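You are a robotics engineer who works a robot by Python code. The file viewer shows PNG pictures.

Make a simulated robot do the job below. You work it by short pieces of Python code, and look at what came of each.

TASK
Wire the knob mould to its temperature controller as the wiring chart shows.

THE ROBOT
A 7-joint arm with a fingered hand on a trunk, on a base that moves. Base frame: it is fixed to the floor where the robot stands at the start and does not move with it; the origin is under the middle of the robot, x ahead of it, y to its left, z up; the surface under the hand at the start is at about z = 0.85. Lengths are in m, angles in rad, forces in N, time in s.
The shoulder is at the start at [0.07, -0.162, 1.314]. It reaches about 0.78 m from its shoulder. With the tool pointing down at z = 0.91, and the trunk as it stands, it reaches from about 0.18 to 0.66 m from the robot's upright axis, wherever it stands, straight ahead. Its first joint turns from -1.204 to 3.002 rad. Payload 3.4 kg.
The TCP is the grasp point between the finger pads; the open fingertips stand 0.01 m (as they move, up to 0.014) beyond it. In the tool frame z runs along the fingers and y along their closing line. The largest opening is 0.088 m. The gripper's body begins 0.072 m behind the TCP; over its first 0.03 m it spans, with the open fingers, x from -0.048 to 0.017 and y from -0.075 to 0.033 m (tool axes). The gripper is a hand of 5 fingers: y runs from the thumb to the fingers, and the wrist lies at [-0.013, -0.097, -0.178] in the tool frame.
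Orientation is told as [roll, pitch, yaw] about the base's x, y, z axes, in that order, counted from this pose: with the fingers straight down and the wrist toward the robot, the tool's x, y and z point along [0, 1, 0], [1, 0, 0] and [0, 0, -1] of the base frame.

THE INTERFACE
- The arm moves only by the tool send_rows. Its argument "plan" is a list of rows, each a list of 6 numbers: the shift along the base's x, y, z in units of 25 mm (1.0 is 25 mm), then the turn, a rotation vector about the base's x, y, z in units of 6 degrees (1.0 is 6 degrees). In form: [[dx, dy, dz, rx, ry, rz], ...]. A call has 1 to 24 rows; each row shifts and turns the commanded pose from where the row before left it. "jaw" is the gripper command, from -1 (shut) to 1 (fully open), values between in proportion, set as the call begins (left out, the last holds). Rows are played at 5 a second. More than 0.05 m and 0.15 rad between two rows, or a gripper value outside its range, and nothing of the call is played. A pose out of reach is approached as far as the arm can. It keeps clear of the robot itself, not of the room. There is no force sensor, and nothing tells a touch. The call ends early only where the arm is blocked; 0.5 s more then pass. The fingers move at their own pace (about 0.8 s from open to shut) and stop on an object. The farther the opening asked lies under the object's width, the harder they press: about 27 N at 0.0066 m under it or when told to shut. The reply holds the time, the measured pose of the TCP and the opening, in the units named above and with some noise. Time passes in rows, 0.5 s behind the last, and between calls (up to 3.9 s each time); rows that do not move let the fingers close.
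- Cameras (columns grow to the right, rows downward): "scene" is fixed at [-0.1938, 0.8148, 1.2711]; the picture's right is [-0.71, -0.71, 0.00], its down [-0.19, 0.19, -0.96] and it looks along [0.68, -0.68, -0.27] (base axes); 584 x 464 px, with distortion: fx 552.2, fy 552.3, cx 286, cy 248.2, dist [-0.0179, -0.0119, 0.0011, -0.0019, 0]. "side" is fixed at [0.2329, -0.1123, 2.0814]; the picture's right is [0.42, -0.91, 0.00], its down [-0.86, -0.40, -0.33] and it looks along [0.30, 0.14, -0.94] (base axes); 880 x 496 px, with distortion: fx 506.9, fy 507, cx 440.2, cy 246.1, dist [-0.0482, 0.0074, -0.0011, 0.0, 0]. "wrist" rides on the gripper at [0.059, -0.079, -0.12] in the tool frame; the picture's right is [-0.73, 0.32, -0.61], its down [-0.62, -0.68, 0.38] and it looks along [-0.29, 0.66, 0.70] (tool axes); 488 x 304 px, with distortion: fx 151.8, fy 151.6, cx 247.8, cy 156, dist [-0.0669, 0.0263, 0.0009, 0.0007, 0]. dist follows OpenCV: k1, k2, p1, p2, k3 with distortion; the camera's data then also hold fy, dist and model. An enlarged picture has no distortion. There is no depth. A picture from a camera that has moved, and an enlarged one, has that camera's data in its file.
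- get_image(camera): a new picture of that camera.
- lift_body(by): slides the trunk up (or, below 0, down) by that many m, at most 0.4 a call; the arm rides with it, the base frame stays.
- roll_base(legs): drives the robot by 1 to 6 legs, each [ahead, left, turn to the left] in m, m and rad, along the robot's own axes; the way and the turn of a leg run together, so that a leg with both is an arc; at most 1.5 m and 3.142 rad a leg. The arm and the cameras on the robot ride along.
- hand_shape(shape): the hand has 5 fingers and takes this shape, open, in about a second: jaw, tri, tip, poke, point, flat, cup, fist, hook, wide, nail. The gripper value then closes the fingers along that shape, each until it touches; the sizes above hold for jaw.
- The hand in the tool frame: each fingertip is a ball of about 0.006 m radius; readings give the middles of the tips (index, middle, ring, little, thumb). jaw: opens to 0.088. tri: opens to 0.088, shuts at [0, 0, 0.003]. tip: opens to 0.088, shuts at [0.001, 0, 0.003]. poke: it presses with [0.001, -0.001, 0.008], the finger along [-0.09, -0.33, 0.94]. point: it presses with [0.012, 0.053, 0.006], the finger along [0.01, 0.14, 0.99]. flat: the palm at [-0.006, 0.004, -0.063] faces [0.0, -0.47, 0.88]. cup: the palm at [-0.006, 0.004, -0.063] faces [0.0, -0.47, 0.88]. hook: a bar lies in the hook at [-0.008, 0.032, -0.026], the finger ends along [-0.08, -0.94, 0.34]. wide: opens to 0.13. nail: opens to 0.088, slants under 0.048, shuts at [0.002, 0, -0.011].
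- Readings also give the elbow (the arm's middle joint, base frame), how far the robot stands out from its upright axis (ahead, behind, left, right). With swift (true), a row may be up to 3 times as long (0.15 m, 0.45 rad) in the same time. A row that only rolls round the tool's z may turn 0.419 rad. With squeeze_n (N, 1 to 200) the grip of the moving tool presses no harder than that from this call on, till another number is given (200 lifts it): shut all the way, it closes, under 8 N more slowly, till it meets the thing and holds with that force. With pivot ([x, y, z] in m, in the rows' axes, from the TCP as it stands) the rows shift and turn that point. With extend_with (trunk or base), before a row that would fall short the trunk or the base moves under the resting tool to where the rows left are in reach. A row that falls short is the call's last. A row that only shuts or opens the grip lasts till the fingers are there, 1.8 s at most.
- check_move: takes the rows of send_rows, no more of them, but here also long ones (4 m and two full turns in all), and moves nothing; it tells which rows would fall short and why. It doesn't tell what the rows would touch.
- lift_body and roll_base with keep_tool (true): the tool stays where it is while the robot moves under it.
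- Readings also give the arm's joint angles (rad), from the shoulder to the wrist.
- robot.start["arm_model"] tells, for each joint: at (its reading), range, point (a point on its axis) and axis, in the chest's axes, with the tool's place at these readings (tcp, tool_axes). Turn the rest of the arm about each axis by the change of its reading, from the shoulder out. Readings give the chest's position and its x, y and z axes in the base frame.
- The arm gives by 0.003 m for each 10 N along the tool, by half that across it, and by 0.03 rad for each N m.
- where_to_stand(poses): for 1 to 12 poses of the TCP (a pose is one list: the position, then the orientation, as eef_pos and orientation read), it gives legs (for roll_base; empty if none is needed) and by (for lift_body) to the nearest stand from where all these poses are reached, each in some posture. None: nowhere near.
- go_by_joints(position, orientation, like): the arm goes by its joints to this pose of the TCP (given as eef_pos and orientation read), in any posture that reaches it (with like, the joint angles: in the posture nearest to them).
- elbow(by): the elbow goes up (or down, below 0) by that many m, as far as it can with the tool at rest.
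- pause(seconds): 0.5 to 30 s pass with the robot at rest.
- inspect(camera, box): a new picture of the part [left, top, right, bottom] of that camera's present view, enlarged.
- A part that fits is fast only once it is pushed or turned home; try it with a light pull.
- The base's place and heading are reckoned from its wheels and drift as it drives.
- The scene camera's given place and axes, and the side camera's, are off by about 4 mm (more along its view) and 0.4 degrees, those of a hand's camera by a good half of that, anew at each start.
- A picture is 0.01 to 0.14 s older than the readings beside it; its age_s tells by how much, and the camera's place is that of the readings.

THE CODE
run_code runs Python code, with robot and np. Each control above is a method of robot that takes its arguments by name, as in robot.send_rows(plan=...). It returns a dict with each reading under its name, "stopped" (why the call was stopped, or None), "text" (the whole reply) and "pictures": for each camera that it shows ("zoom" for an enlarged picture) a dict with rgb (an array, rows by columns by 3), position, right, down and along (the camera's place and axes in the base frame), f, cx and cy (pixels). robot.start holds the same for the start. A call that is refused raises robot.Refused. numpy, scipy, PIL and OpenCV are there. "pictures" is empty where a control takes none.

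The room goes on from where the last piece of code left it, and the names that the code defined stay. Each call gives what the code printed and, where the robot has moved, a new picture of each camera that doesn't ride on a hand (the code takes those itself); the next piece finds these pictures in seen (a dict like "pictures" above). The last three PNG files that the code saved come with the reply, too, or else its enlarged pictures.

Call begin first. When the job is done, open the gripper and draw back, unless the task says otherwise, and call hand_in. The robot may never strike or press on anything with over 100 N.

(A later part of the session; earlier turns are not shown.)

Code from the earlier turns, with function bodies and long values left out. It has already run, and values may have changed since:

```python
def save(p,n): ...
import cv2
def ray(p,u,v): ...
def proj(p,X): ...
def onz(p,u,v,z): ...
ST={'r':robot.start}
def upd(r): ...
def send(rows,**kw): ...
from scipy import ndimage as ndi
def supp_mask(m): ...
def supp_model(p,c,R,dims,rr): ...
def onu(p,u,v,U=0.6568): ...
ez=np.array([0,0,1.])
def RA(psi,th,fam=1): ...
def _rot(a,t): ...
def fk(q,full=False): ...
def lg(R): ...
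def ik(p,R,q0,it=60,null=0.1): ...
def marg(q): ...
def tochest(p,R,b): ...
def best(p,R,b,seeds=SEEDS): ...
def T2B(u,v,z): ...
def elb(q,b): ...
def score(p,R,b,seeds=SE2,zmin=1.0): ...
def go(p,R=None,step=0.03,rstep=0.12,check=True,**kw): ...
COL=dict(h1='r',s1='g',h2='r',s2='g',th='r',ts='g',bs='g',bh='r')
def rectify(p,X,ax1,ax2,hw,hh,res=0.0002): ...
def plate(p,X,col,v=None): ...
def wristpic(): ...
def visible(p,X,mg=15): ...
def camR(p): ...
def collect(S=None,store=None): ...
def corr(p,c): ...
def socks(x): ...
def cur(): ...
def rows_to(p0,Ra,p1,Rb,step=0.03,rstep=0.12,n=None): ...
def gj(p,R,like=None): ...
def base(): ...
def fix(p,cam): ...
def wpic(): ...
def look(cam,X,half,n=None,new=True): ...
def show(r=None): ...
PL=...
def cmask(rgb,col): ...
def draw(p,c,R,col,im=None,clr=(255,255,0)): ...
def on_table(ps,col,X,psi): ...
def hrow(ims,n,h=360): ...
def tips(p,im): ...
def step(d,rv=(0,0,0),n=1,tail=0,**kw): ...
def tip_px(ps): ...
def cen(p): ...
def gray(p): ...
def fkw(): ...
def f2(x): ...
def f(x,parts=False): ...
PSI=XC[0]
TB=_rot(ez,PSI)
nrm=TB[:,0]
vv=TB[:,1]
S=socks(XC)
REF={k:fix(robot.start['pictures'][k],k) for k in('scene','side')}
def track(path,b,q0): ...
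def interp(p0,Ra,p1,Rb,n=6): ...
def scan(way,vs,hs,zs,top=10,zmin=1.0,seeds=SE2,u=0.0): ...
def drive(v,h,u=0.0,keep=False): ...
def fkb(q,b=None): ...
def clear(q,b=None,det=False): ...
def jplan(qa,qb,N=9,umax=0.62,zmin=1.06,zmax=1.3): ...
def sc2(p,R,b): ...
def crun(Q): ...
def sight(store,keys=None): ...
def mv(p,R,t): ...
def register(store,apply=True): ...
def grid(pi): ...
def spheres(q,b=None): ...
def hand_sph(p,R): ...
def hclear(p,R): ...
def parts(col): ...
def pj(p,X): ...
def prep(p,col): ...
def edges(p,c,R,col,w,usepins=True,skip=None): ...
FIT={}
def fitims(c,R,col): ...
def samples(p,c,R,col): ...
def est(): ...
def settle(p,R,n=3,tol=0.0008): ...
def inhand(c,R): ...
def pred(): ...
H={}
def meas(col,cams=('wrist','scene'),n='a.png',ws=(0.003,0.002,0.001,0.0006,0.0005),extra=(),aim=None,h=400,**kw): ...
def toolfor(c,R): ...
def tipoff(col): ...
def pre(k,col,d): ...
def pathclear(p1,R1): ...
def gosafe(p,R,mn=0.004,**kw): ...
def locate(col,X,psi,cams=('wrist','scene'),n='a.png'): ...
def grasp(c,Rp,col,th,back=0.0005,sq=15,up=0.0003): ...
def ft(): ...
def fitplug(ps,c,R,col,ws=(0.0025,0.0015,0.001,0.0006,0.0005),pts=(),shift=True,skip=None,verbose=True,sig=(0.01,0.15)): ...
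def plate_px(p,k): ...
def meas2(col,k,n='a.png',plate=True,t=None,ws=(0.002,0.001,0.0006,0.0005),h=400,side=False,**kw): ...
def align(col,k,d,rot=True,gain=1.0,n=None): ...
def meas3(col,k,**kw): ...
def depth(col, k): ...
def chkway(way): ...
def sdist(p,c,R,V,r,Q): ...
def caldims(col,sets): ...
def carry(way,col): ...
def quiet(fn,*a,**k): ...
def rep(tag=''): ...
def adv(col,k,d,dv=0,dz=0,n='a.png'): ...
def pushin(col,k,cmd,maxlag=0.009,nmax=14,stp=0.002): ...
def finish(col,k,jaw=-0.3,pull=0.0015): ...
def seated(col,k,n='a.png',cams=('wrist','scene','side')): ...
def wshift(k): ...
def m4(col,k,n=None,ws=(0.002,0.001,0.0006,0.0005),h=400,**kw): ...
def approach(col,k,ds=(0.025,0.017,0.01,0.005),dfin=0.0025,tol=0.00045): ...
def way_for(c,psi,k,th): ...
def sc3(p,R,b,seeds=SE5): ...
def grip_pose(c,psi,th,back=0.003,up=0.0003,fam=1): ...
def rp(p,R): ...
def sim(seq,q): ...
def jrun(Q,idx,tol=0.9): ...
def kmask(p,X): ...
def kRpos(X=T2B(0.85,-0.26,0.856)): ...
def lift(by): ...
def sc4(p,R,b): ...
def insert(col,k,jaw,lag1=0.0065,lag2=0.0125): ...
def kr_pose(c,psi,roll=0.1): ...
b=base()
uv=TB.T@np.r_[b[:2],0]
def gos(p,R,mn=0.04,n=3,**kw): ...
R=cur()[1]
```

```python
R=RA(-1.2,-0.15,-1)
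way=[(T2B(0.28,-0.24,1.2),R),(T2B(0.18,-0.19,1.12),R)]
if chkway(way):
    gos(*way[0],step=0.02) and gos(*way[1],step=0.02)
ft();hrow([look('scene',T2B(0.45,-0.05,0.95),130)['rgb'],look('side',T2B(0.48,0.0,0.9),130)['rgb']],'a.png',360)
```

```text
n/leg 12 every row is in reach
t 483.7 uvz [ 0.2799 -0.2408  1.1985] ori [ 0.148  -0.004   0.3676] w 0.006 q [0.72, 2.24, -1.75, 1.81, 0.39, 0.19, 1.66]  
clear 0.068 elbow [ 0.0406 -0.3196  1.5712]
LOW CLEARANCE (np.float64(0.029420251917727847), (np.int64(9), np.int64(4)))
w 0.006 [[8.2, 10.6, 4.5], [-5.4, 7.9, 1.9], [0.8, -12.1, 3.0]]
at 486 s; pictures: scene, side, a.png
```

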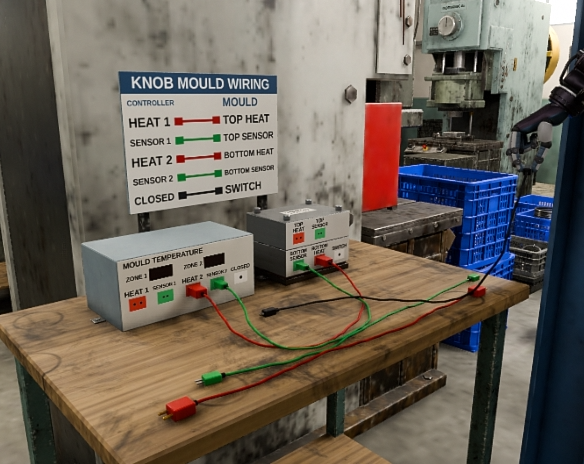

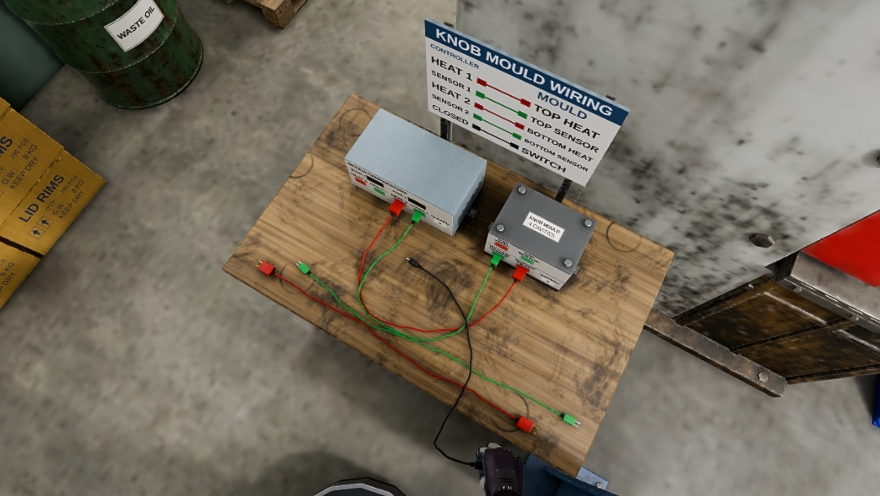

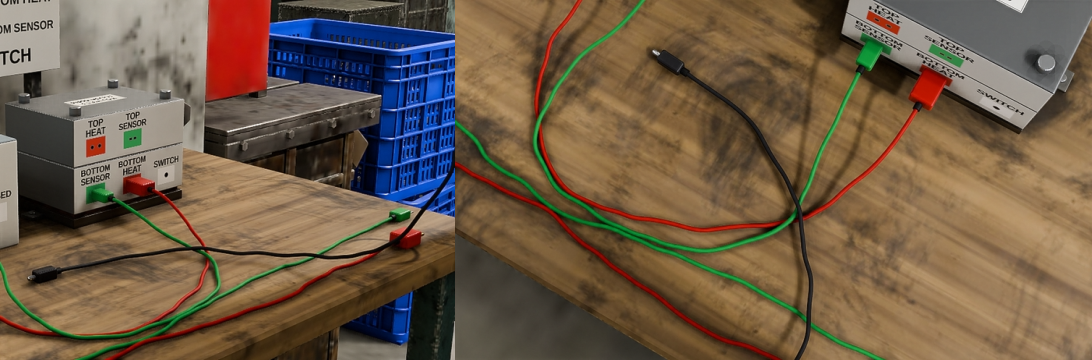

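```python
show();print(TB.T@np.array(ST['r']['elbow']))
b=base();uv=TB.T@np.r_[b[:2],0]
drive(uv[1]+0.05,b[2],u=uv[0])
R=cur()[1];gos(T2B(0.29,-0.19,1.14),R,step=0.02,mn=0.03)
drive(uv[1]+0.05,b[2],u=uv[0]+0.17);show();lift(-0.1);ft()
print(clear(np.array(ST['r']['joint angles']),det=True))
way=[(T2B(0.51,-0.24,0.97),RA(-0.8,-0.15,-1)),(T2B(0.53,-0.25,0.863),RA(-0.7,-0.15,-1))];chkway(way)
save(look('side',T2B(0.48,-0.05,0.9),150),'a.png')
```

```text
t 485.8 uvz [ 0.2114 -0.2075  1.1467] ori [0.146  0.002  0.3736] w 0.006 q [1.07, 2.28, -2.01, 2.08, 0.32, -0.13, 1.52]  
[ 0.0117 -0.3567  1.5254]
base uv [-0.3033 -0.0479  0.    ] (np.float64(0.9701411646026301), np.float64(1.4474233501250142))
t 490.1 uvz [ 0.288  -0.1883  1.1394] ori [0.143  0.     0.3736] w 0.0065 q [0.94, 2.1, -1.94, 1.71, 0.39, 0.13, 1.57]  
clear 0.108 elbow [ 0.0592 -0.2803  1.5188]
base uv [-0.1359 -0.0476  0.    ] (np.float64(0.9712221555303182), np.float64(1.4487233501250143))
t 492.2 uvz [ 0.4541 -0.1865  1.1405] ori [0.145  0.     0.3756] w 0.0063 q [0.93, 2.1, -1.94, 1.71, 0.39, 0.13, 1.57]  
w 0.0064 [[7.2, 8.5, 3.1], [-6.3, 8.9, 2.4], [-0.2, -11.2, 2.3]]
(np.float64(0.11272489991893847), (np.int64(9), np.int64(4)))
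n/leg 12 would fall short: row 16, 17, 18, 19, 20, 21, 22, 23, 24 (row 16: the arm is stretched; short by 0.006 m and 0.0 rad; the last pose is in reach with the trunk moved by -0.15 m; with extend_with the robot looks for a place from which the rows are in reach)
at 494 s; pictures: scene, side, a.png
```

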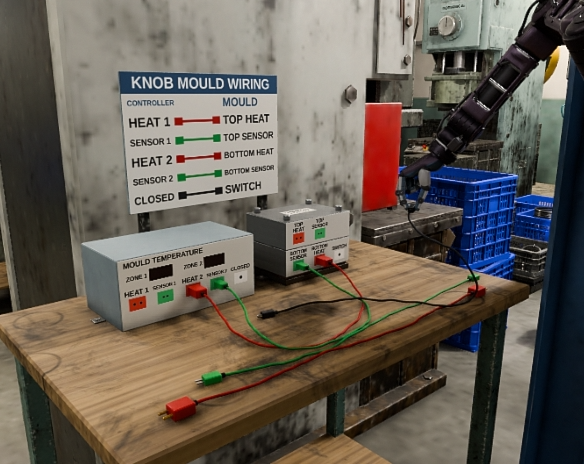

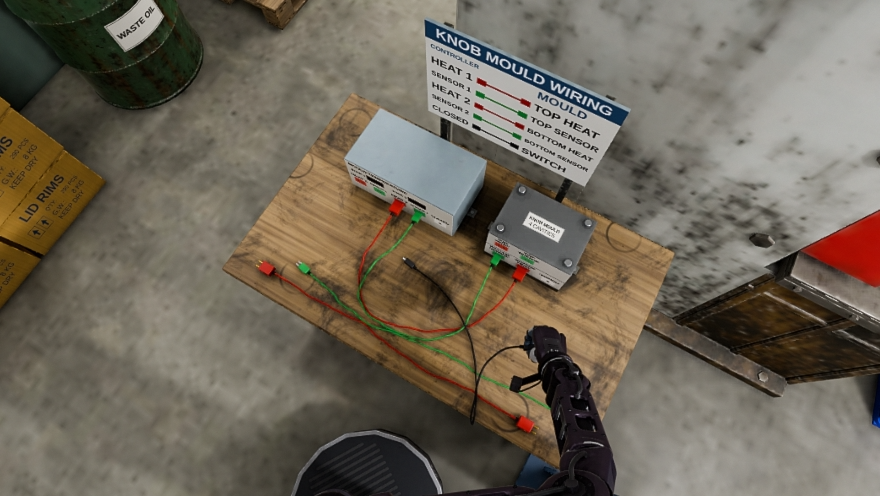

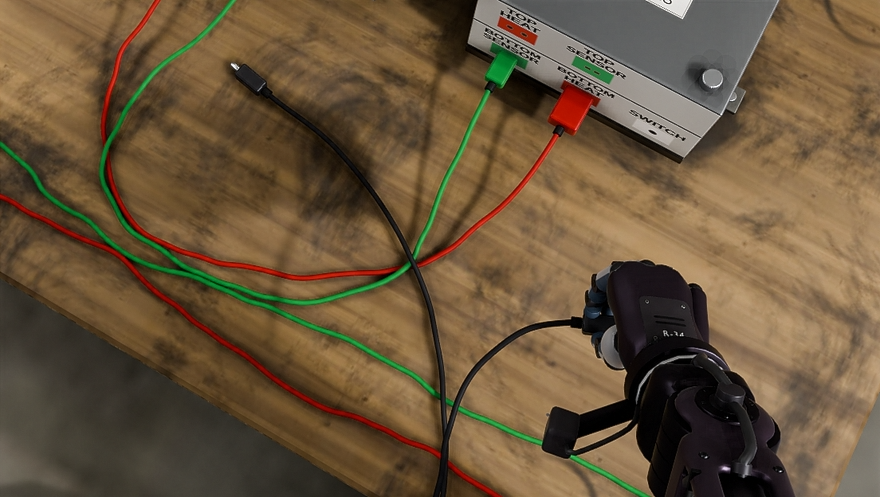

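```python
b=base();uv=TB.T@np.r_[b[:2],0]
drive(uv[1],b[2],u=uv[0]+0.09);lift(-0.07);show()
gos(T2B(0.575,-0.25,0.93),RA(-0.6,-0.15,-1),step=0.015,rstep=0.07,mn=0.02);ft()
hrow([look('scene',T2B(0.42,-0.2,0.88),80)['rgb'],look('side',T2B(0.45,-0.1,0.87),150)['rgb']],'a.png',400)
```

```text
base uv [-0.0441 -0.0477  0.    ] (np.float64(0.9707806373250808), np.float64(1.3457233501250143))
t 497.3 uvz [ 0.5463 -0.1864  0.9695] ori [0.145  0.     0.3756] w 0.0058 q [0.91, 2.11, -1.92, 1.72, 0.41, 0.14, 1.56]  
t 500.4 uvz [ 0.5749 -0.2501  0.9307] ori [ 0.151  -0.001   0.9686] w 0.0062 q [1.18, 1.74, -2.52, 0.86, 0.44, 1.04, 1.23]  
clear 0.05 elbow [ 0.3813 -0.2394  1.2698]
w 0.0062 [[7.2, 8.5, 3.1], [-8.4, 9.0, 2.7], [0.8, -10.7, 2.8]]
at 500 s; pictures: scene, side, a.png
```

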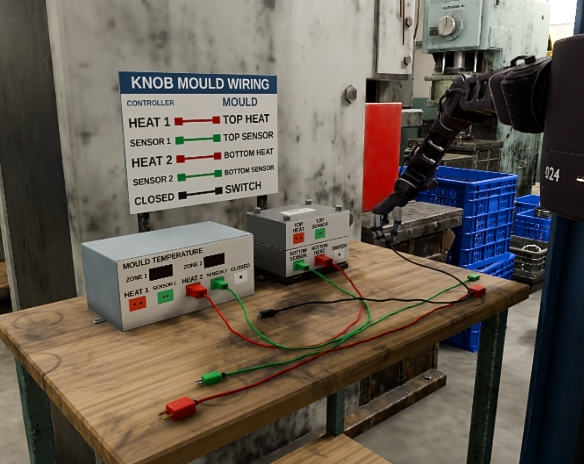

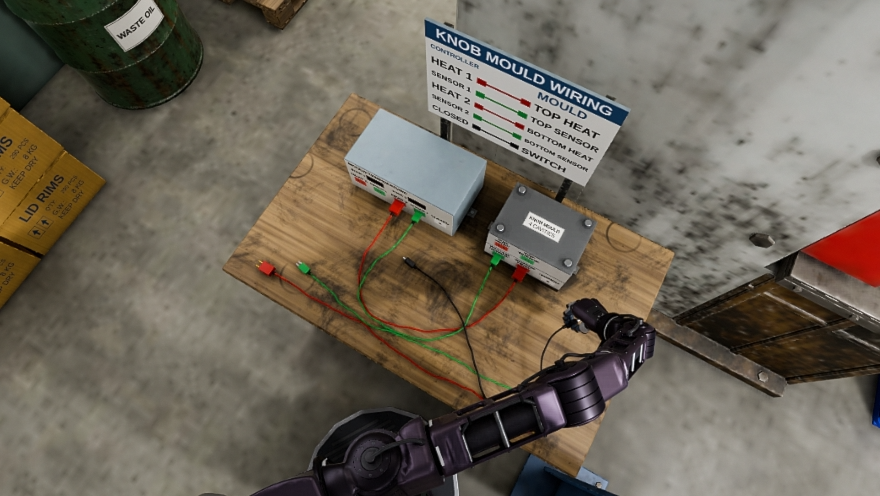

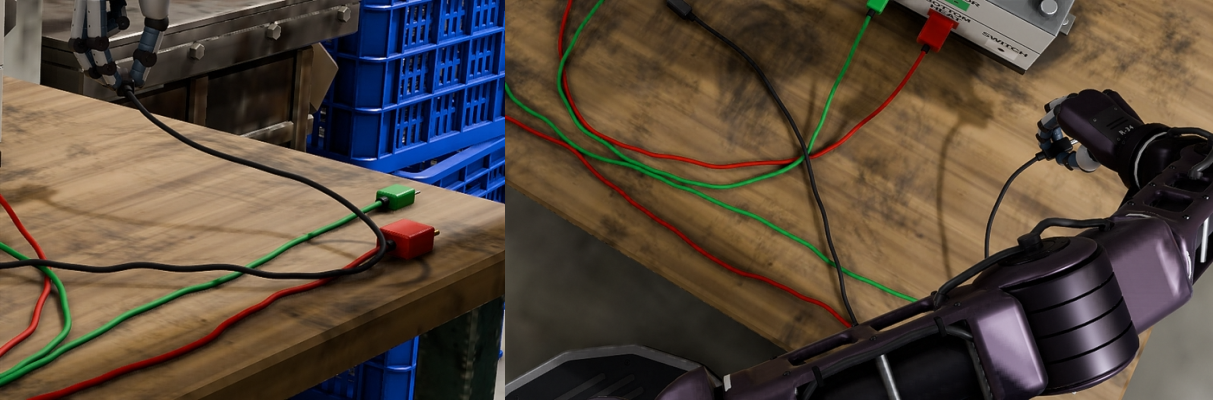

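```python
R=cur()[1];gosafe(T2B(0.588,-0.245,0.93),R,step=0.01);lift(-0.055)
gosafe(T2B(0.588,-0.245,0.8625),R,step=0.005);show()
i0=look('scene',T2B(0.48,-0.24,0.87),70)['rgb']
send([[0]*6]*2,jaw=-0.25);lift(0.12);show()
hrow([i0,look('scene',T2B(0.48,-0.24,0.87),70)['rgb'],wpic()['rgb']],'a.png',330)
```

```text
t 504.6 uvz [ 0.5889 -0.244   0.8627] ori [0.147  0.     0.9676] w 0.0063 q [0.8, 1.55, -2.54, 0.71, 0.9, 1.19, 1.13]  
t 508.0 uvz [ 0.5884 -0.2433  0.9817] ori [0.147  0.     0.9676] w 0.0336 q [0.78, 1.56, -2.49, 0.73, 0.87, 1.17, 1.13]
at 508 s; pictures: scene, side, a.png
```

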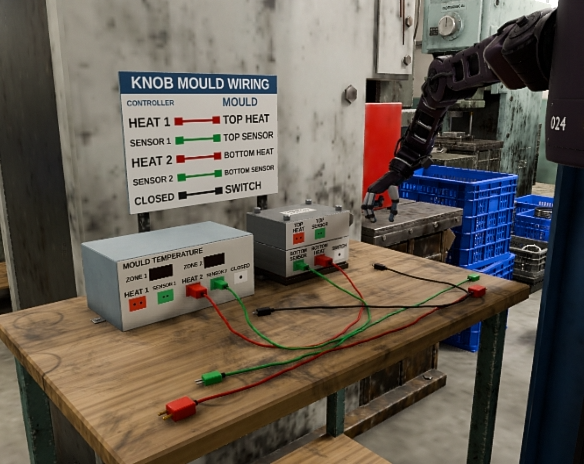

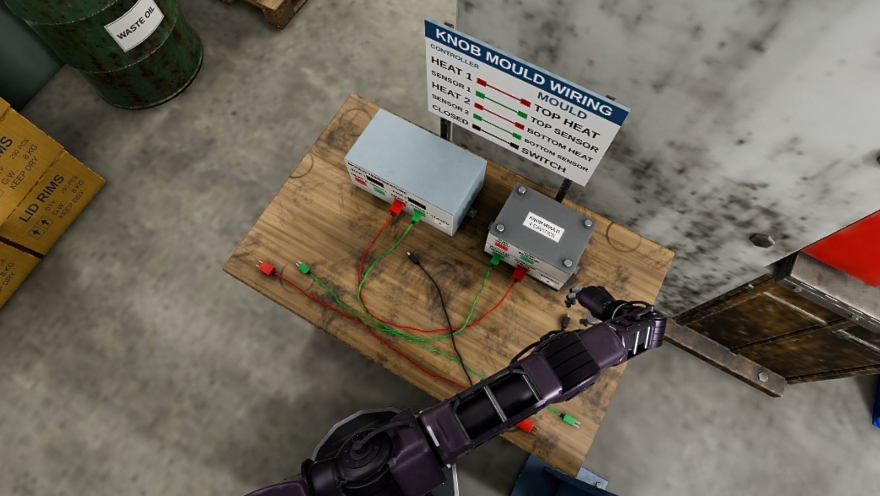

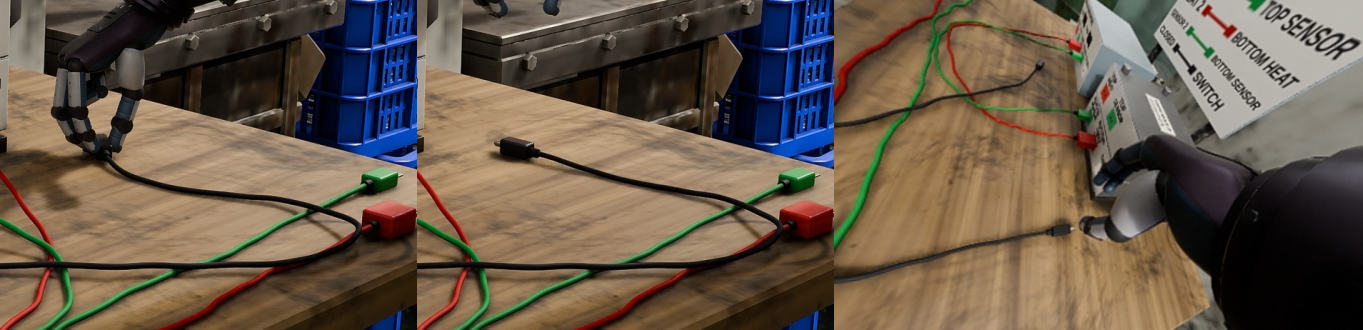

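```python
gos(T2B(0.54,-0.17,1.08),RA(-1.4,-0.1,-1),step=0.03,mn=0.03,n=2)
drive(-0.01,1.25,u=0.003);show()
qa=np.array(ST['r']['joint angles'])
p=T2B(0.5,-0.12,1.1);R=RA(-0.2,0.25)
qb,e=ik(*tochest(p,R,base()),[-0.5,2.3,-1.1,2.1,-1.3,0.5,0.1]);print(qb,e)
Q=jplan(qa,qb,N=8,umax=0.6,zmin=1.08,zmax=1.3)
if min(clear(q) for q in Q)>0.1 and jrun(Q,[3,6,8],tol=1.2):
    lift(1.27-base()[3]);st=[]
    for p,R in [(T2B(0.5,-0.1,1.0),RA(0.0,0.35)),(T2B(0.5,-0.03,0.99),RA(0.2,0.35))]:
        gosafe(p,R);show()
    hrow([draw(look('wrist',S['th'],70),S['bh']-0.017*nrm,TB,'r')],'a.png',308)
```

```text
t 511.6 uvz [ 0.5391 -0.1716  1.0798] ori [0.098  0.006  0.1686] w 0.0336 q [0.79, 2.23, -1.72, 1.96, 0.63, -0.17, 1.54]  
clear 0.114 elbow [ 0.302  -0.2814  1.4548]
base uv [ 0.0036 -0.0095  0.    ] (np.float64(1.2417515490793374), np.float64(1.3397233501250143))
t 513.5 uvz [0.6    0.0268 1.0802] ori [0.095  0.006  0.4406] w 0.0336 q [0.79, 2.23, -1.72, 1.96, 0.63, -0.16, 1.54]  
[-0.2324  2.3374 -1.362   2.2835 -1.8597  0.5995  0.387 ] 1.0252606764464746e-14
[ 0.79  2.23 -1.72  1.96  0.63 -0.16  1.54] [0.6  0.03 1.08] [ 0.4  -0.16  1.45] 0.12
[ 0.66  2.25 -1.68  1.99  0.32 -0.07  1.39] [0.58 0.01 1.08] [ 0.4  -0.15  1.48] 0.132
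[ 0.53  2.28 -1.64  2.02  0.    0.02  1.25] [ 0.57 -0.01  1.09] [ 0.4  -0.13  1.49] 0.144
[ 0.4   2.3  -1.6   2.05 -0.31  0.12  1.11] [ 0.56 -0.02  1.09] [ 0.4  -0.11  1.51] 0.158
[ 0.27  2.32 -1.55  2.08 -0.62  0.21  0.96] [ 0.54 -0.04  1.09] [ 0.4  -0.09  1.52] 0.176
[ 0.15  2.34 -1.5   2.12 -0.93  0.3   0.82] [ 0.53 -0.06  1.09] [ 0.4  -0.07  1.53] 0.194
[ 0.02  2.34 -1.45  2.17 -1.24  0.4   0.67] [ 0.52 -0.08  1.09] [ 0.41 -0.04  1.54] 0.208
[-0.1   2.34 -1.4   2.22 -1.55  0.5   0.53] [ 0.51 -0.1   1.1 ] [ 0.41 -0.02  1.53] 0.216
[-0.23  2.34 -1.36  2.28 -1.86  0.6   0.39] [ 0.5  -0.12  1.1 ] [0.42 0.01 1.53] 0.221
t 515.2 uvz [ 0.5573 -0.0245  1.0868] ori [-0.372   0.455   1.7736] w 0.0336 q [0.39, 2.32, -1.6, 2.06, -0.26, 0.12, 1.06]  
t 516.8 uvz [ 0.5202 -0.0826  1.0936] ori [ 0.295   0.528  -2.6884] w 0.0336 q [-0.0, 2.35, -1.44, 2.18, -1.24, 0.38, 0.67]  
t 518.1 uvz [ 0.4995 -0.1198  1.1011] ori [ 0.246  -0.002  -1.7714] w 0.0336 q [-0.23, 2.35, -1.36, 2.3, -1.86, 0.6, 0.39]  
t 520.4 uvz [ 0.4993 -0.0984  0.999 ] ori [ 0.352  -0.003  -1.5664] w 0.0336 q [-0.14, 2.18, -1.36, 2.39, -2.34, 0.89, 0.74]  
t 521.6 uvz [ 0.5002 -0.0303  0.9879] ori [ 0.351  -0.002  -1.3744] w 0.0336 q [-0.17, 2.1, -1.11, 2.42, -2.31, 1.1, 0.64]
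at 522 s; pictures: scene, side, a.png
```

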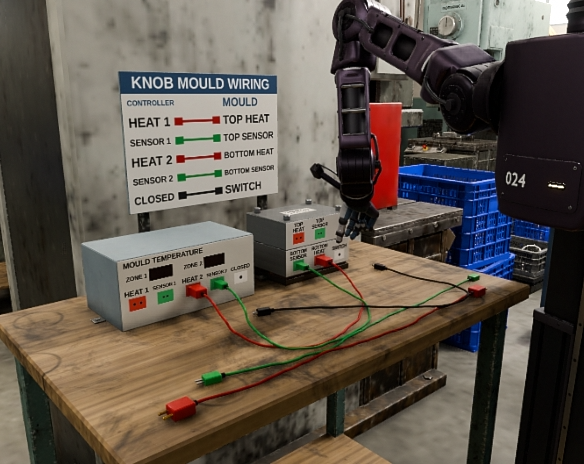

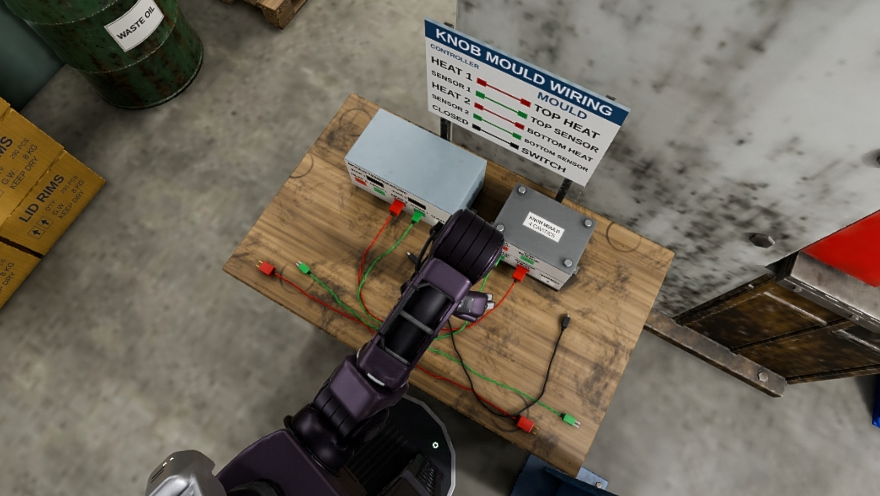

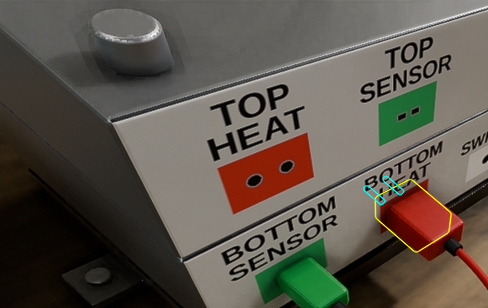

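```python
def plate(p,X,col,v=None,lo=620,hi=1050):
    v=vv if v is None else v
    im,P=rectify(p,X,-v,-ez,0.04,0.032)
    a=cv2.GaussianBlur(im.astype(np.float32),(0,0),1);R,G,B=a[...,0],a[...,1],a[...,2]
    s=(R-G) if col=='r' else (G-R)
    ok=(R>2*G) if col=='r' else (G>1.4*R)
    if ok.sum()<3000:return None
    m=ndi.binary_fill_holes((s>0.55*np.median(s[ok])));m=ndi.binary_opening(m,np.ones((31,31)))
    lab,n=ndi.label(m)
    if n==0:return None
    ar=ndi.sum(m,lab,range(1,n+1));i=np.argmax(ar)+1;A=ar[i-1]*0.04
    if not lo<A<hi:return None
    return proj(p,P[lab==i].mean(0))[0],A
def reg2(poses,keys):
    st=[]
    for p,R in poses:
        gosafe(p,R);sight(st,keys)
    register(st,apply=len(st)>=4)
reg2([cur(),(T2B(0.52,0.08,0.99),RA(0.3,0.3)),(T2B(0.53,-0.17,0.99),RA(-0.1,0.3))],['h1','s1','th','ts'])
X=onz(REF['side'],566,321,0.856);print(TB.T@X)
ps=[look('side',X,30),look('scene',X,30)];hrow([draw(p,X,_rot(ez,-0.1),'k') for p in ps],'a.png',330)
```

```text
[('th', 920), ('ts', 863)]
[('th', 898), ('ts', 822)]
[('ts', 944)]
drift uvz [ 0.0098  0.001  -0.0003] yaw -0.0312 rms 0.36 5
[ 0.5986 -0.2444  0.856 ]
at 525 s; pictures: scene, side, a.png
```

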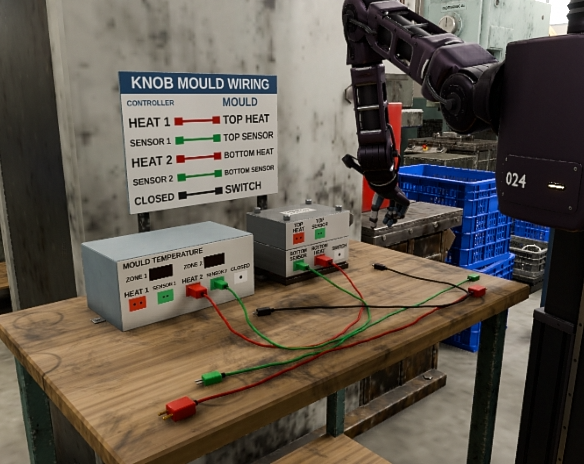

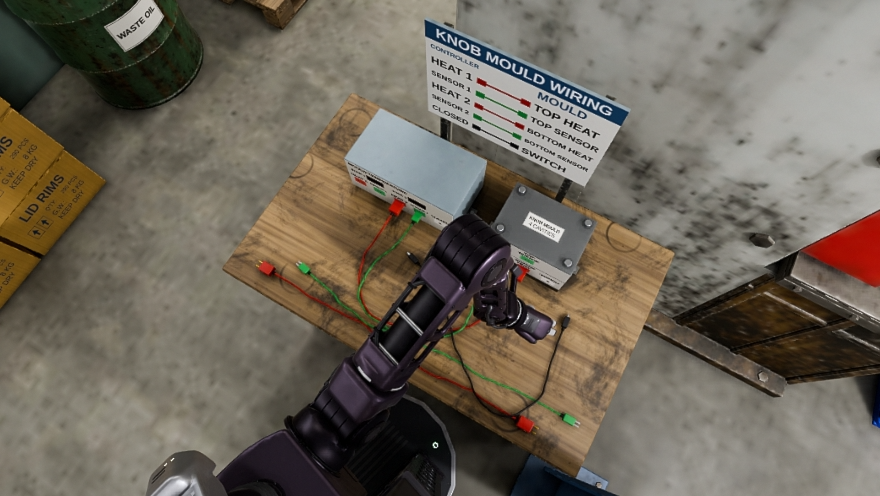

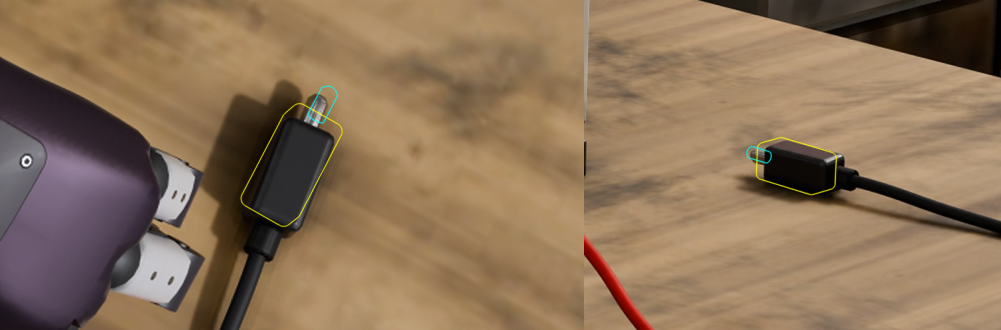

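```python
c,Rp=fitplug(ps,X-0.003*nrm,_rot(ez,0.03),'k',ws=(0.003,0.002,0.001,0.0006),sig=(0.004,0.05));psi=np.arctan2(Rp[1,0],Rp[0,0]);KR2=(c.copy(),Rp.copy())
i1=fitims(c,Rp,'k')[0]
for th in (0.2,0.25,0.28):print(th,hclear(*grip_pose(c,psi,th,0.001)))
pg,Rg=grip_pose(c,psi,0.25,0.001)
gosafe(pg+[0,0,0.08],Rg);gosafe(pg+[0,0,0.035],Rg,jaw=-0.25);show()
pw=look('wrist',c,46);c2,R2=fitplug([pw],c,Rp,'k',ws=(0.003,0.002,0.001,0.0006),sig=(0.003,0.05));c2=onz(pw,*pj(pw,c2)[0],c[2]);print(TB.T@(c2-c),lg(R2@Rp.T))
hrow([i1,draw(pw,c,Rp,'k'),draw(pw,c2,R2,'k')],'a.png',308)
```

```text
plug uvz [ 0.596  -0.2459  0.8548] rpy [-0.158 -0.012  0.089] n [(44, 18), (46, 10)] med 0.096 along 0.0 perp [0. 0. 0.]
0.2 [0.077 0.068 0.066 0.049 0.013]
0.25 [0.085 0.075 0.071 0.048 0.02 ]
0.28 [0.089 0.08  0.072 0.048 0.024]
t 528.3 uvz [ 0.5948 -0.2466  0.8983] ori [ 0.25    0.     -1.5586] w 0.0336 q [-0.06, 1.78, -1.83, 1.6, -2.48, 0.34, 0.61]  
plug uvz [ 0.596  -0.2469  0.8498] rpy [-0.255  0.028  0.074] n [(30, 20)] med 0.086 along -0.0 perp [-0. -0.  0.]
[0.0006 0.0013 0.    ] [-0.0973  0.0402 -0.0147]
at 528 s; pictures: scene, side, a.png
```

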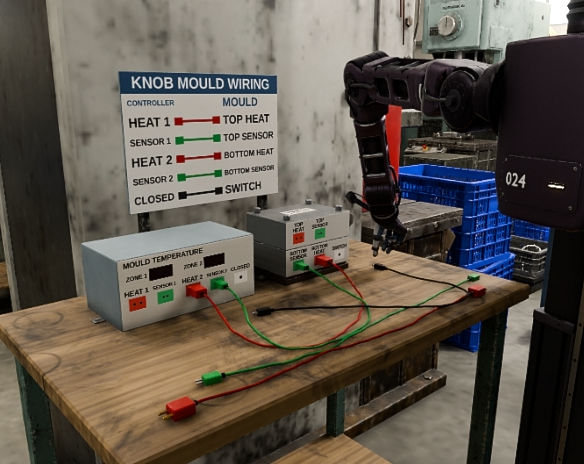

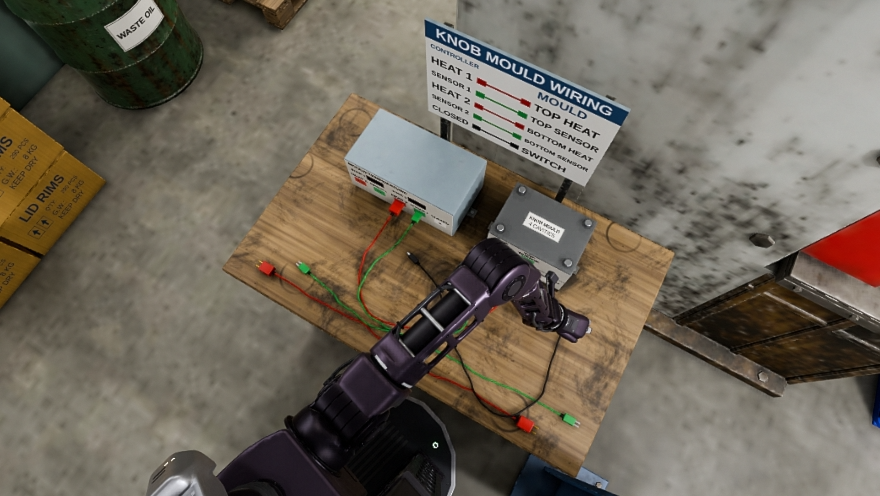

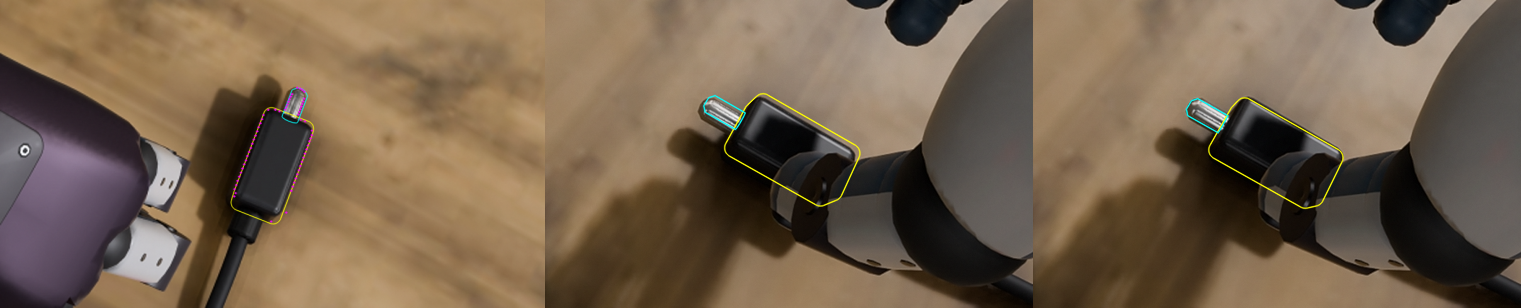

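```python
FIT['sh']=np.zeros(3);Rp=_rot(ez,psi-0.007)
grasp(c2,Rp,'k',0.23,back=0.001,sq=15)
step([0,0,0.015],n=3,tail=2);ft();upd(robot.pause(seconds=2));ft()
meas('k',ws=(0.002,0.0012,0.0008,0.0006),sig=(0.003,0.1),h=360)
```

```text
clear [0.081 0.072 0.068 0.049 0.016]
settle err [-0.4  0.2 -0.2]
t 532.3 uvz [ 0.5941 -0.245   0.8614] ori [ 0.226  -0.002  -1.5676] w 0.0336 q [-0.1, 1.67, -1.78, 1.49, -2.34, 0.33, 0.51]  
in hand [ 1.  -0.2  7. ] [-3.139 -0.226 -0.001]
0.0097 [[0.0077, 0.009, 0.0025], [-0.0073, 0.0095, 0.003], [0.0004, -0.0126, 0.0027]]
w 0.0077 [[6.9, 8.5, 4.0], [-7.0, 10.5, 2.9], [-0.7, -12.0, 2.7]]
w 0.008 [[6.9, 8.5, 4.0], [-7.3, 8.7, 2.1], [1.4, -12.5, 2.5]]
plug uvz [ 0.5969 -0.2435  0.8707] rpy [-0.025  0.028  0.097] n [(29, 20), (34, 10)] med 0.105 along -1.8 perp [-0.8 -0.9  0.7]
in hand [-0.3 -1.6  4.4] [ 3.122 -0.253 -0.016]
at 537 s; pictures: scene, side, a.png
```

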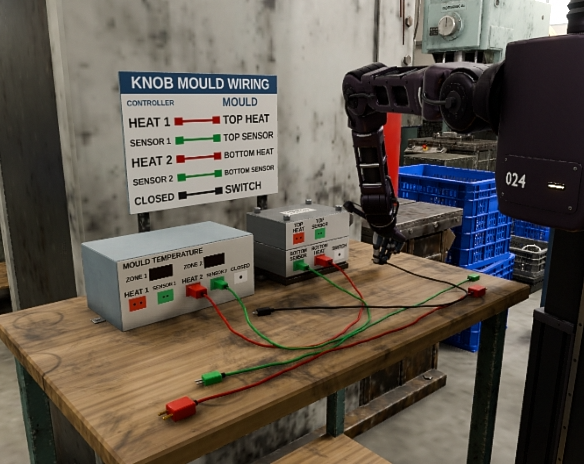

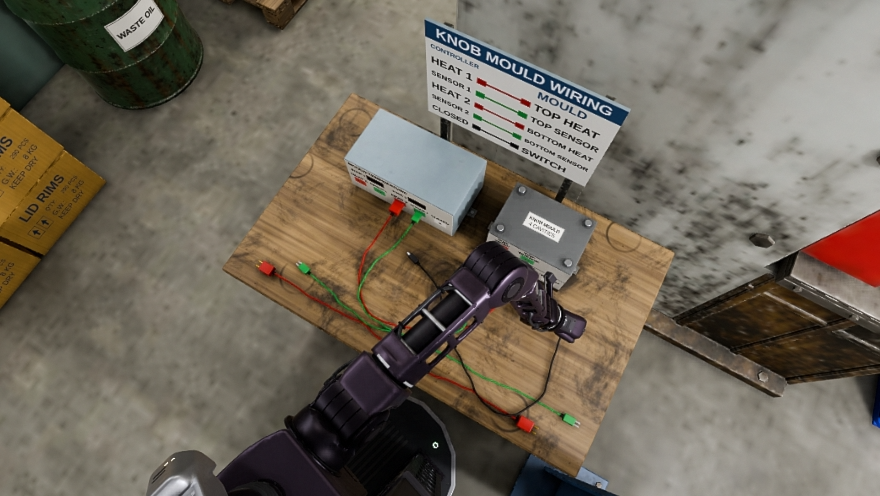

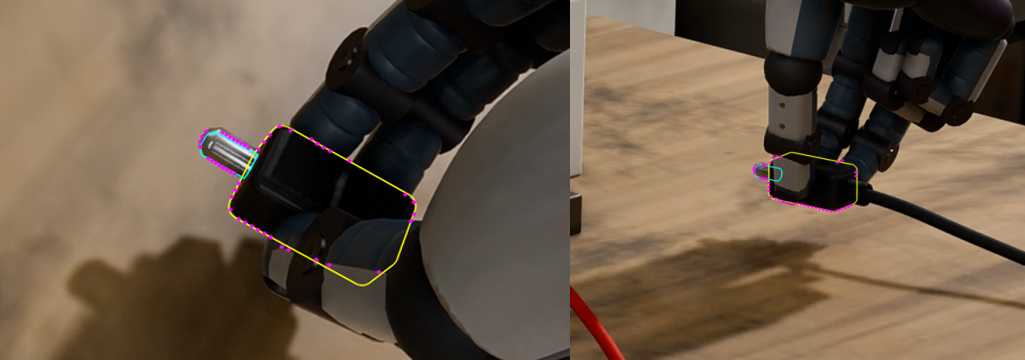

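```python
import inspect as _i
show()
```

```text
t 537.2 uvz [ 0.5964 -0.2452  0.8751] ori [ 0.226  -0.002  -1.5676] w 0.008 q [-0.11, 1.71, -1.78, 1.53, -2.35, 0.33, 0.5]  
at 537 s; pictures: none, as the robot has not moved
```

```python
c,R=meas('k')
print(TB.T@c, np.round(H['x']*1000,1)); 
tgt=pre('sw','k',0.035)
print('tgt',TB.T@tgt, 'S',TB.T@S['sw'], PL['k'])
print(chkway([toolfor(tgt,TB)]))
print(hclear(*toolfor(tgt,TB)), hclear(*toolfor(pre('sw','k',-0.009),TB)))
save(robot.get_image(camera='side')['pictures']['side'],'b.png')
```

```text
plug uvz [ 0.5968 -0.2434  0.8708] rpy [0.001 0.028 0.086] n [(28, 20), (32, 9)] med 0.091 along -0.7 perp [-0.9 -1.   0.7]
in hand [-0.5 -1.7  4.3] [-3.138 -0.254 -0.005]
[ 0.5968 -0.2434  0.8708] [-0.5 -1.7  4.3]
tgt [ 0.5971 -0.1595  0.8918] S [ 0.6551 -0.1595  0.8918] {'d': (0.028, 0.014, 0.014), 'rr': 0.0022, 'py': 0.0, 'pl': 0.009, 'pw': (0.0044, 0.0044)}
n/leg 24 every row is in reach
True
[0.088 0.073 0.063 0.059 0.027] [0.052 0.032 0.019 0.015 0.016]
at 537 s; pictures: scene, side, a.png, b.png
```

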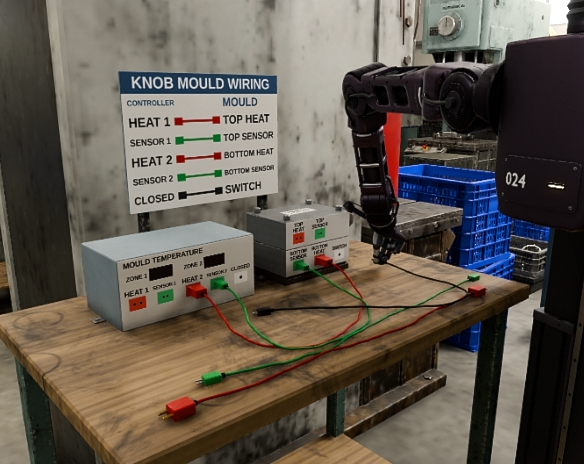

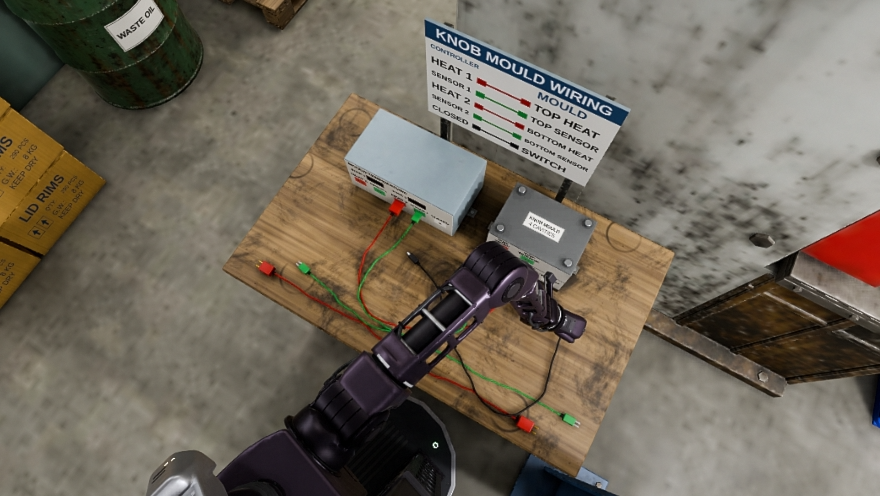

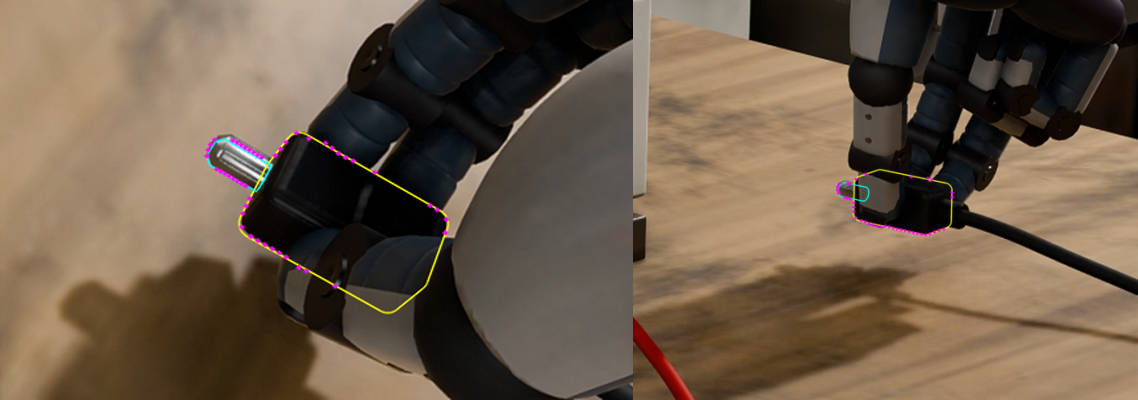

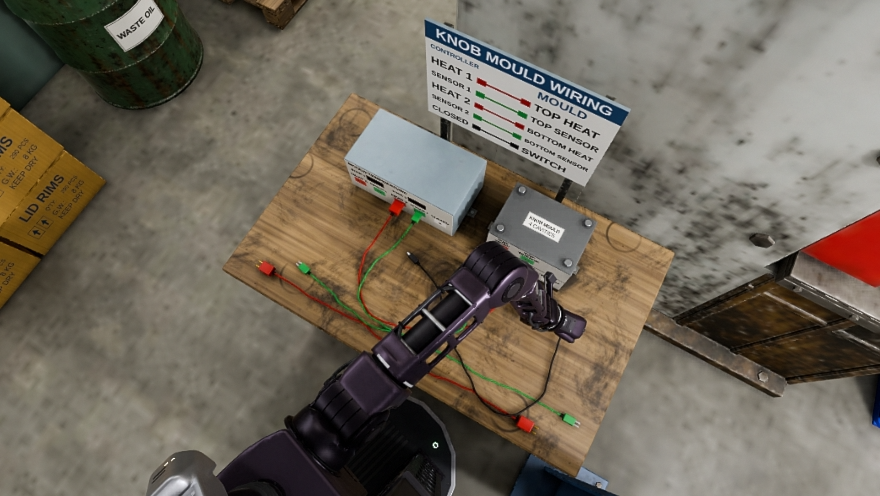

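```python
ok=carry([(T2B(0.592,-0.21,0.892),PSI),(tgt,PSI)],'k')
TS=[]
m4('k','sw',n='a.png')
save(look('wrist',S['sw'],50),'b.png')
```

```text
t 538.4 uvz [ 0.591  -0.2106  0.8983] ori [ 0.256  -0.003  -1.6496] w 0.0084 q [-0.11, 1.82, -1.66, 1.68, -2.17, 0.46, 0.39]  
w 0.0084 [[6.9, 8.5, 4.0], [-6.5, 8.7, 2.3], [1.4, -12.5, 2.5]]
t 539.6 uvz [ 0.595  -0.1615  0.8964] ori [ 0.253  -0.002  -1.6616] w 0.0085 q [-0.09, 1.83, -1.5, 1.72, -2.03, 0.62, 0.26]  
w 0.0085 [[6.9, 8.5, 4.0], [-6.5, 8.7, 2.3], [1.4, -12.5, 2.5]]
 tip [-35.12  -1.57  -1.26] rot [-0.045  0.011 -0.022] hand [ 0.5 -1.   5.9] n [(35, 20), (27, 6)] t None perp [-0.2 -0.3  0.2]
at 540 s; pictures: scene, side, a.png, b.png
```

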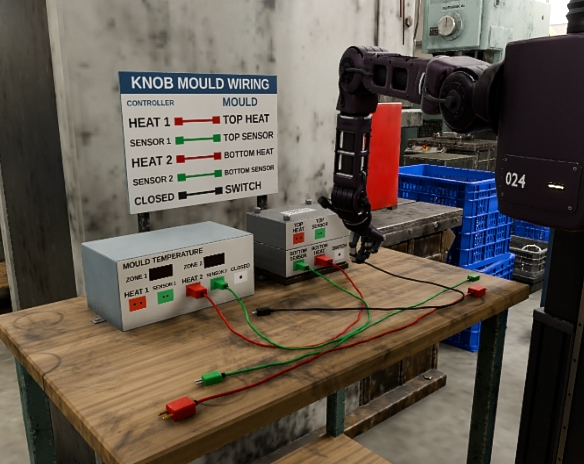

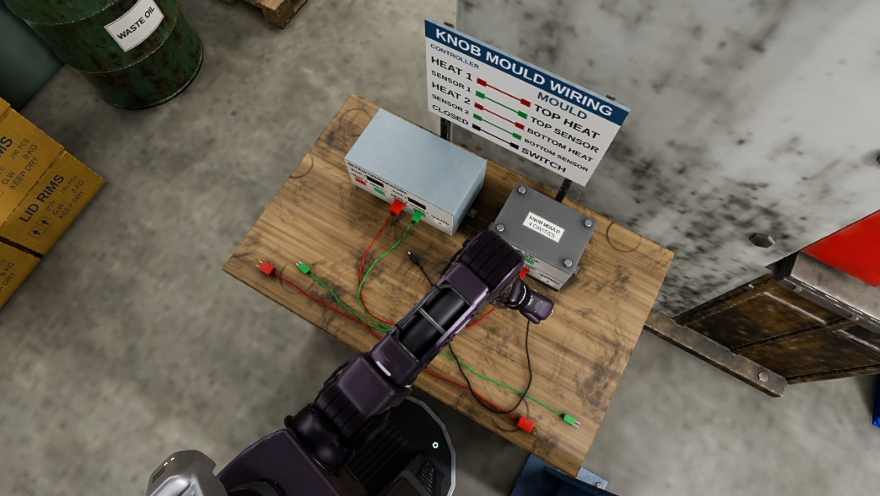

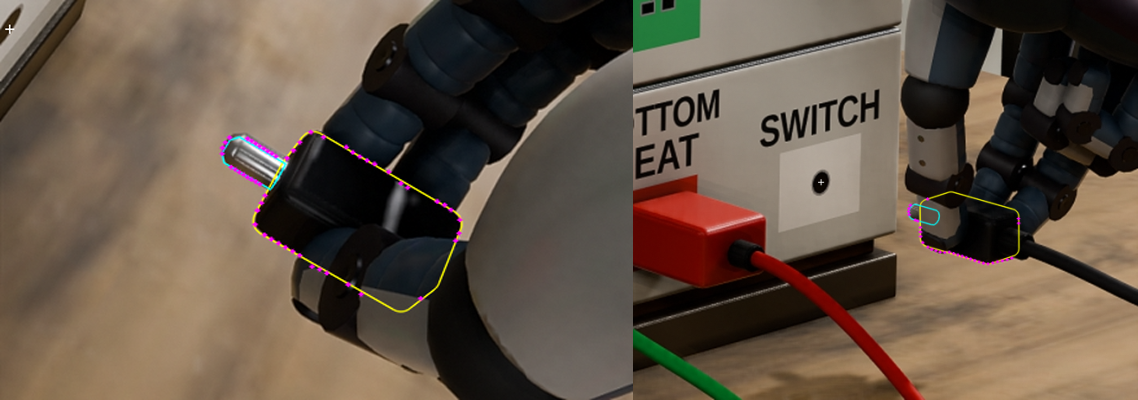

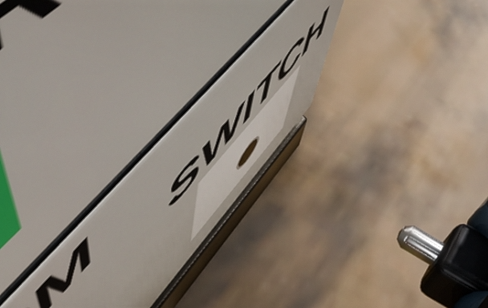

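```python
_wshift0=wshift
def holepx(z,k,rh=0.00335,dbg=None):
    a=np.linspace(0,2*np.pi,48,endpoint=False)
    ring=S[k]+rh*(np.outer(np.cos(a),vv)+np.outer(np.sin(a),ez))
    q,s=pj(z,ring);c0=pj(z,S[k])[0];A0=cv2.contourArea(q.astype(np.float32))
    g=cv2.GaussianBlur(z['rgb'].astype(np.float32).mean(2),(0,0),0.8)
    s=float(np.mean(s));yy,xx=np.mgrid[:g.shape[0],:g.shape[1]];near=np.hypot(xx-c0[0],yy-c0[1])<0.006*s
    lo,hi=np.percentile(g[near],3),np.percentile(g[near],80)
    m=(g<(lo+hi)/2).astype(np.uint8)
    n,lab,st,ce=cv2.connectedComponentsWithStats(m);best=None
    for i in range(1,n):
        d=np.linalg.norm(ce[i]-c0)/s
        if d<0.005 and 0.6<st[i,4]/A0<1.45 and(best is None or d<best[2]):best=(ce[i]-c0,st[i,4]/A0,d)
    return best
def wshift(k):
    if k in COL:return _wshift0(k)
    if (S[k]-REF['wrist']['position'])@nrm<0.005:return None
    z=look('wrist',S[k],30,new=False);o=holepx(z,k)
    if o is None:return None
    H['ha']=o[1]
    uv=pj(z,S[k])[0]+o[0];O,d=ray(z,*uv);t=(S[k]-O)-d*((S[k]-O)@d);return t
TS=[]
m4('k','sw',n='a.png');print(H.get('ha'))
zs=look('scene',S['sw'],14);print(holepx(zs,'sw'), pj(zs,S['sw'])[1])
```

```text
tip [-35.27  -1.28  -1.25] rot [ 0.029  0.004 -0.021] hand [ 0.7 -1.2  6. ] n [(34, 20), (30, 6)] t [-0.4  0.  -0.1] perp [ 0.  0. -0.]
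1.0628577132893529
(array([-0.3069,  0.6386]), np.float64(1.0731016486958427), np.float64(0.00012065864834711339)) 5871.770779575124
at 540 s; pictures: a.png
```

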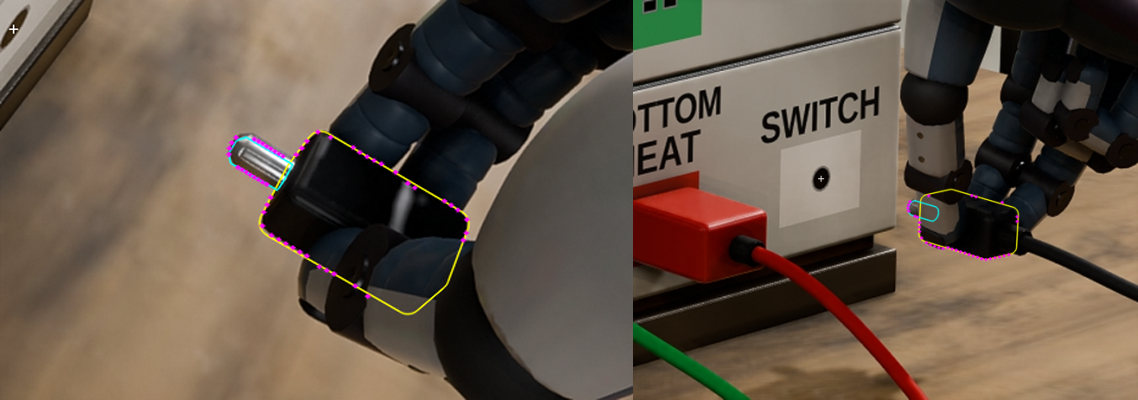

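```python
approach('k','sw')
```

```text
tip [-23.83  -0.1   -0.3 ] rot [ 0.026 -0.003  0.04 ] hand [ 1.2 -3.1  6.3] n [(36, 20), (34, 6)] t [-0.6 -1.5  0.7] perp [-0.1 -0.1  0.1]
 tip [-17.12   0.59  -0.01] rot [ 0.032 -0.016  0.032] hand [ 0.1 -1.8  5.8] n [(37, 20), (32, 8)] t [-0.5 -0.7  0.3] perp [-0.  -0.1  0. ]
 tip [-10.6    0.43  -0.68] rot [ 0.024  0.023 -0.042] hand [ 1.8 -1.9  6.2] n [(37, 20), (33, 1)] t None perp [ 0.2  0.3 -0.2]
 tip [-4.79 -0.97 -0.23] rot [-0.087  0.011  0.014] hand [ 1.  -1.4  6.3] n [(33, 20), (38, 2)] t None perp [ 0.6  0.8 -0.6]
 tip [-2.27 -0.19  0.33] rot [-0.035  0.004 -0.013] hand [ 1.3 -2.8  6. ] n [(35, 20), (33, 3)] t None perp [-0. -0.  0.]
at 544 s; pictures: scene, side, a.png
```

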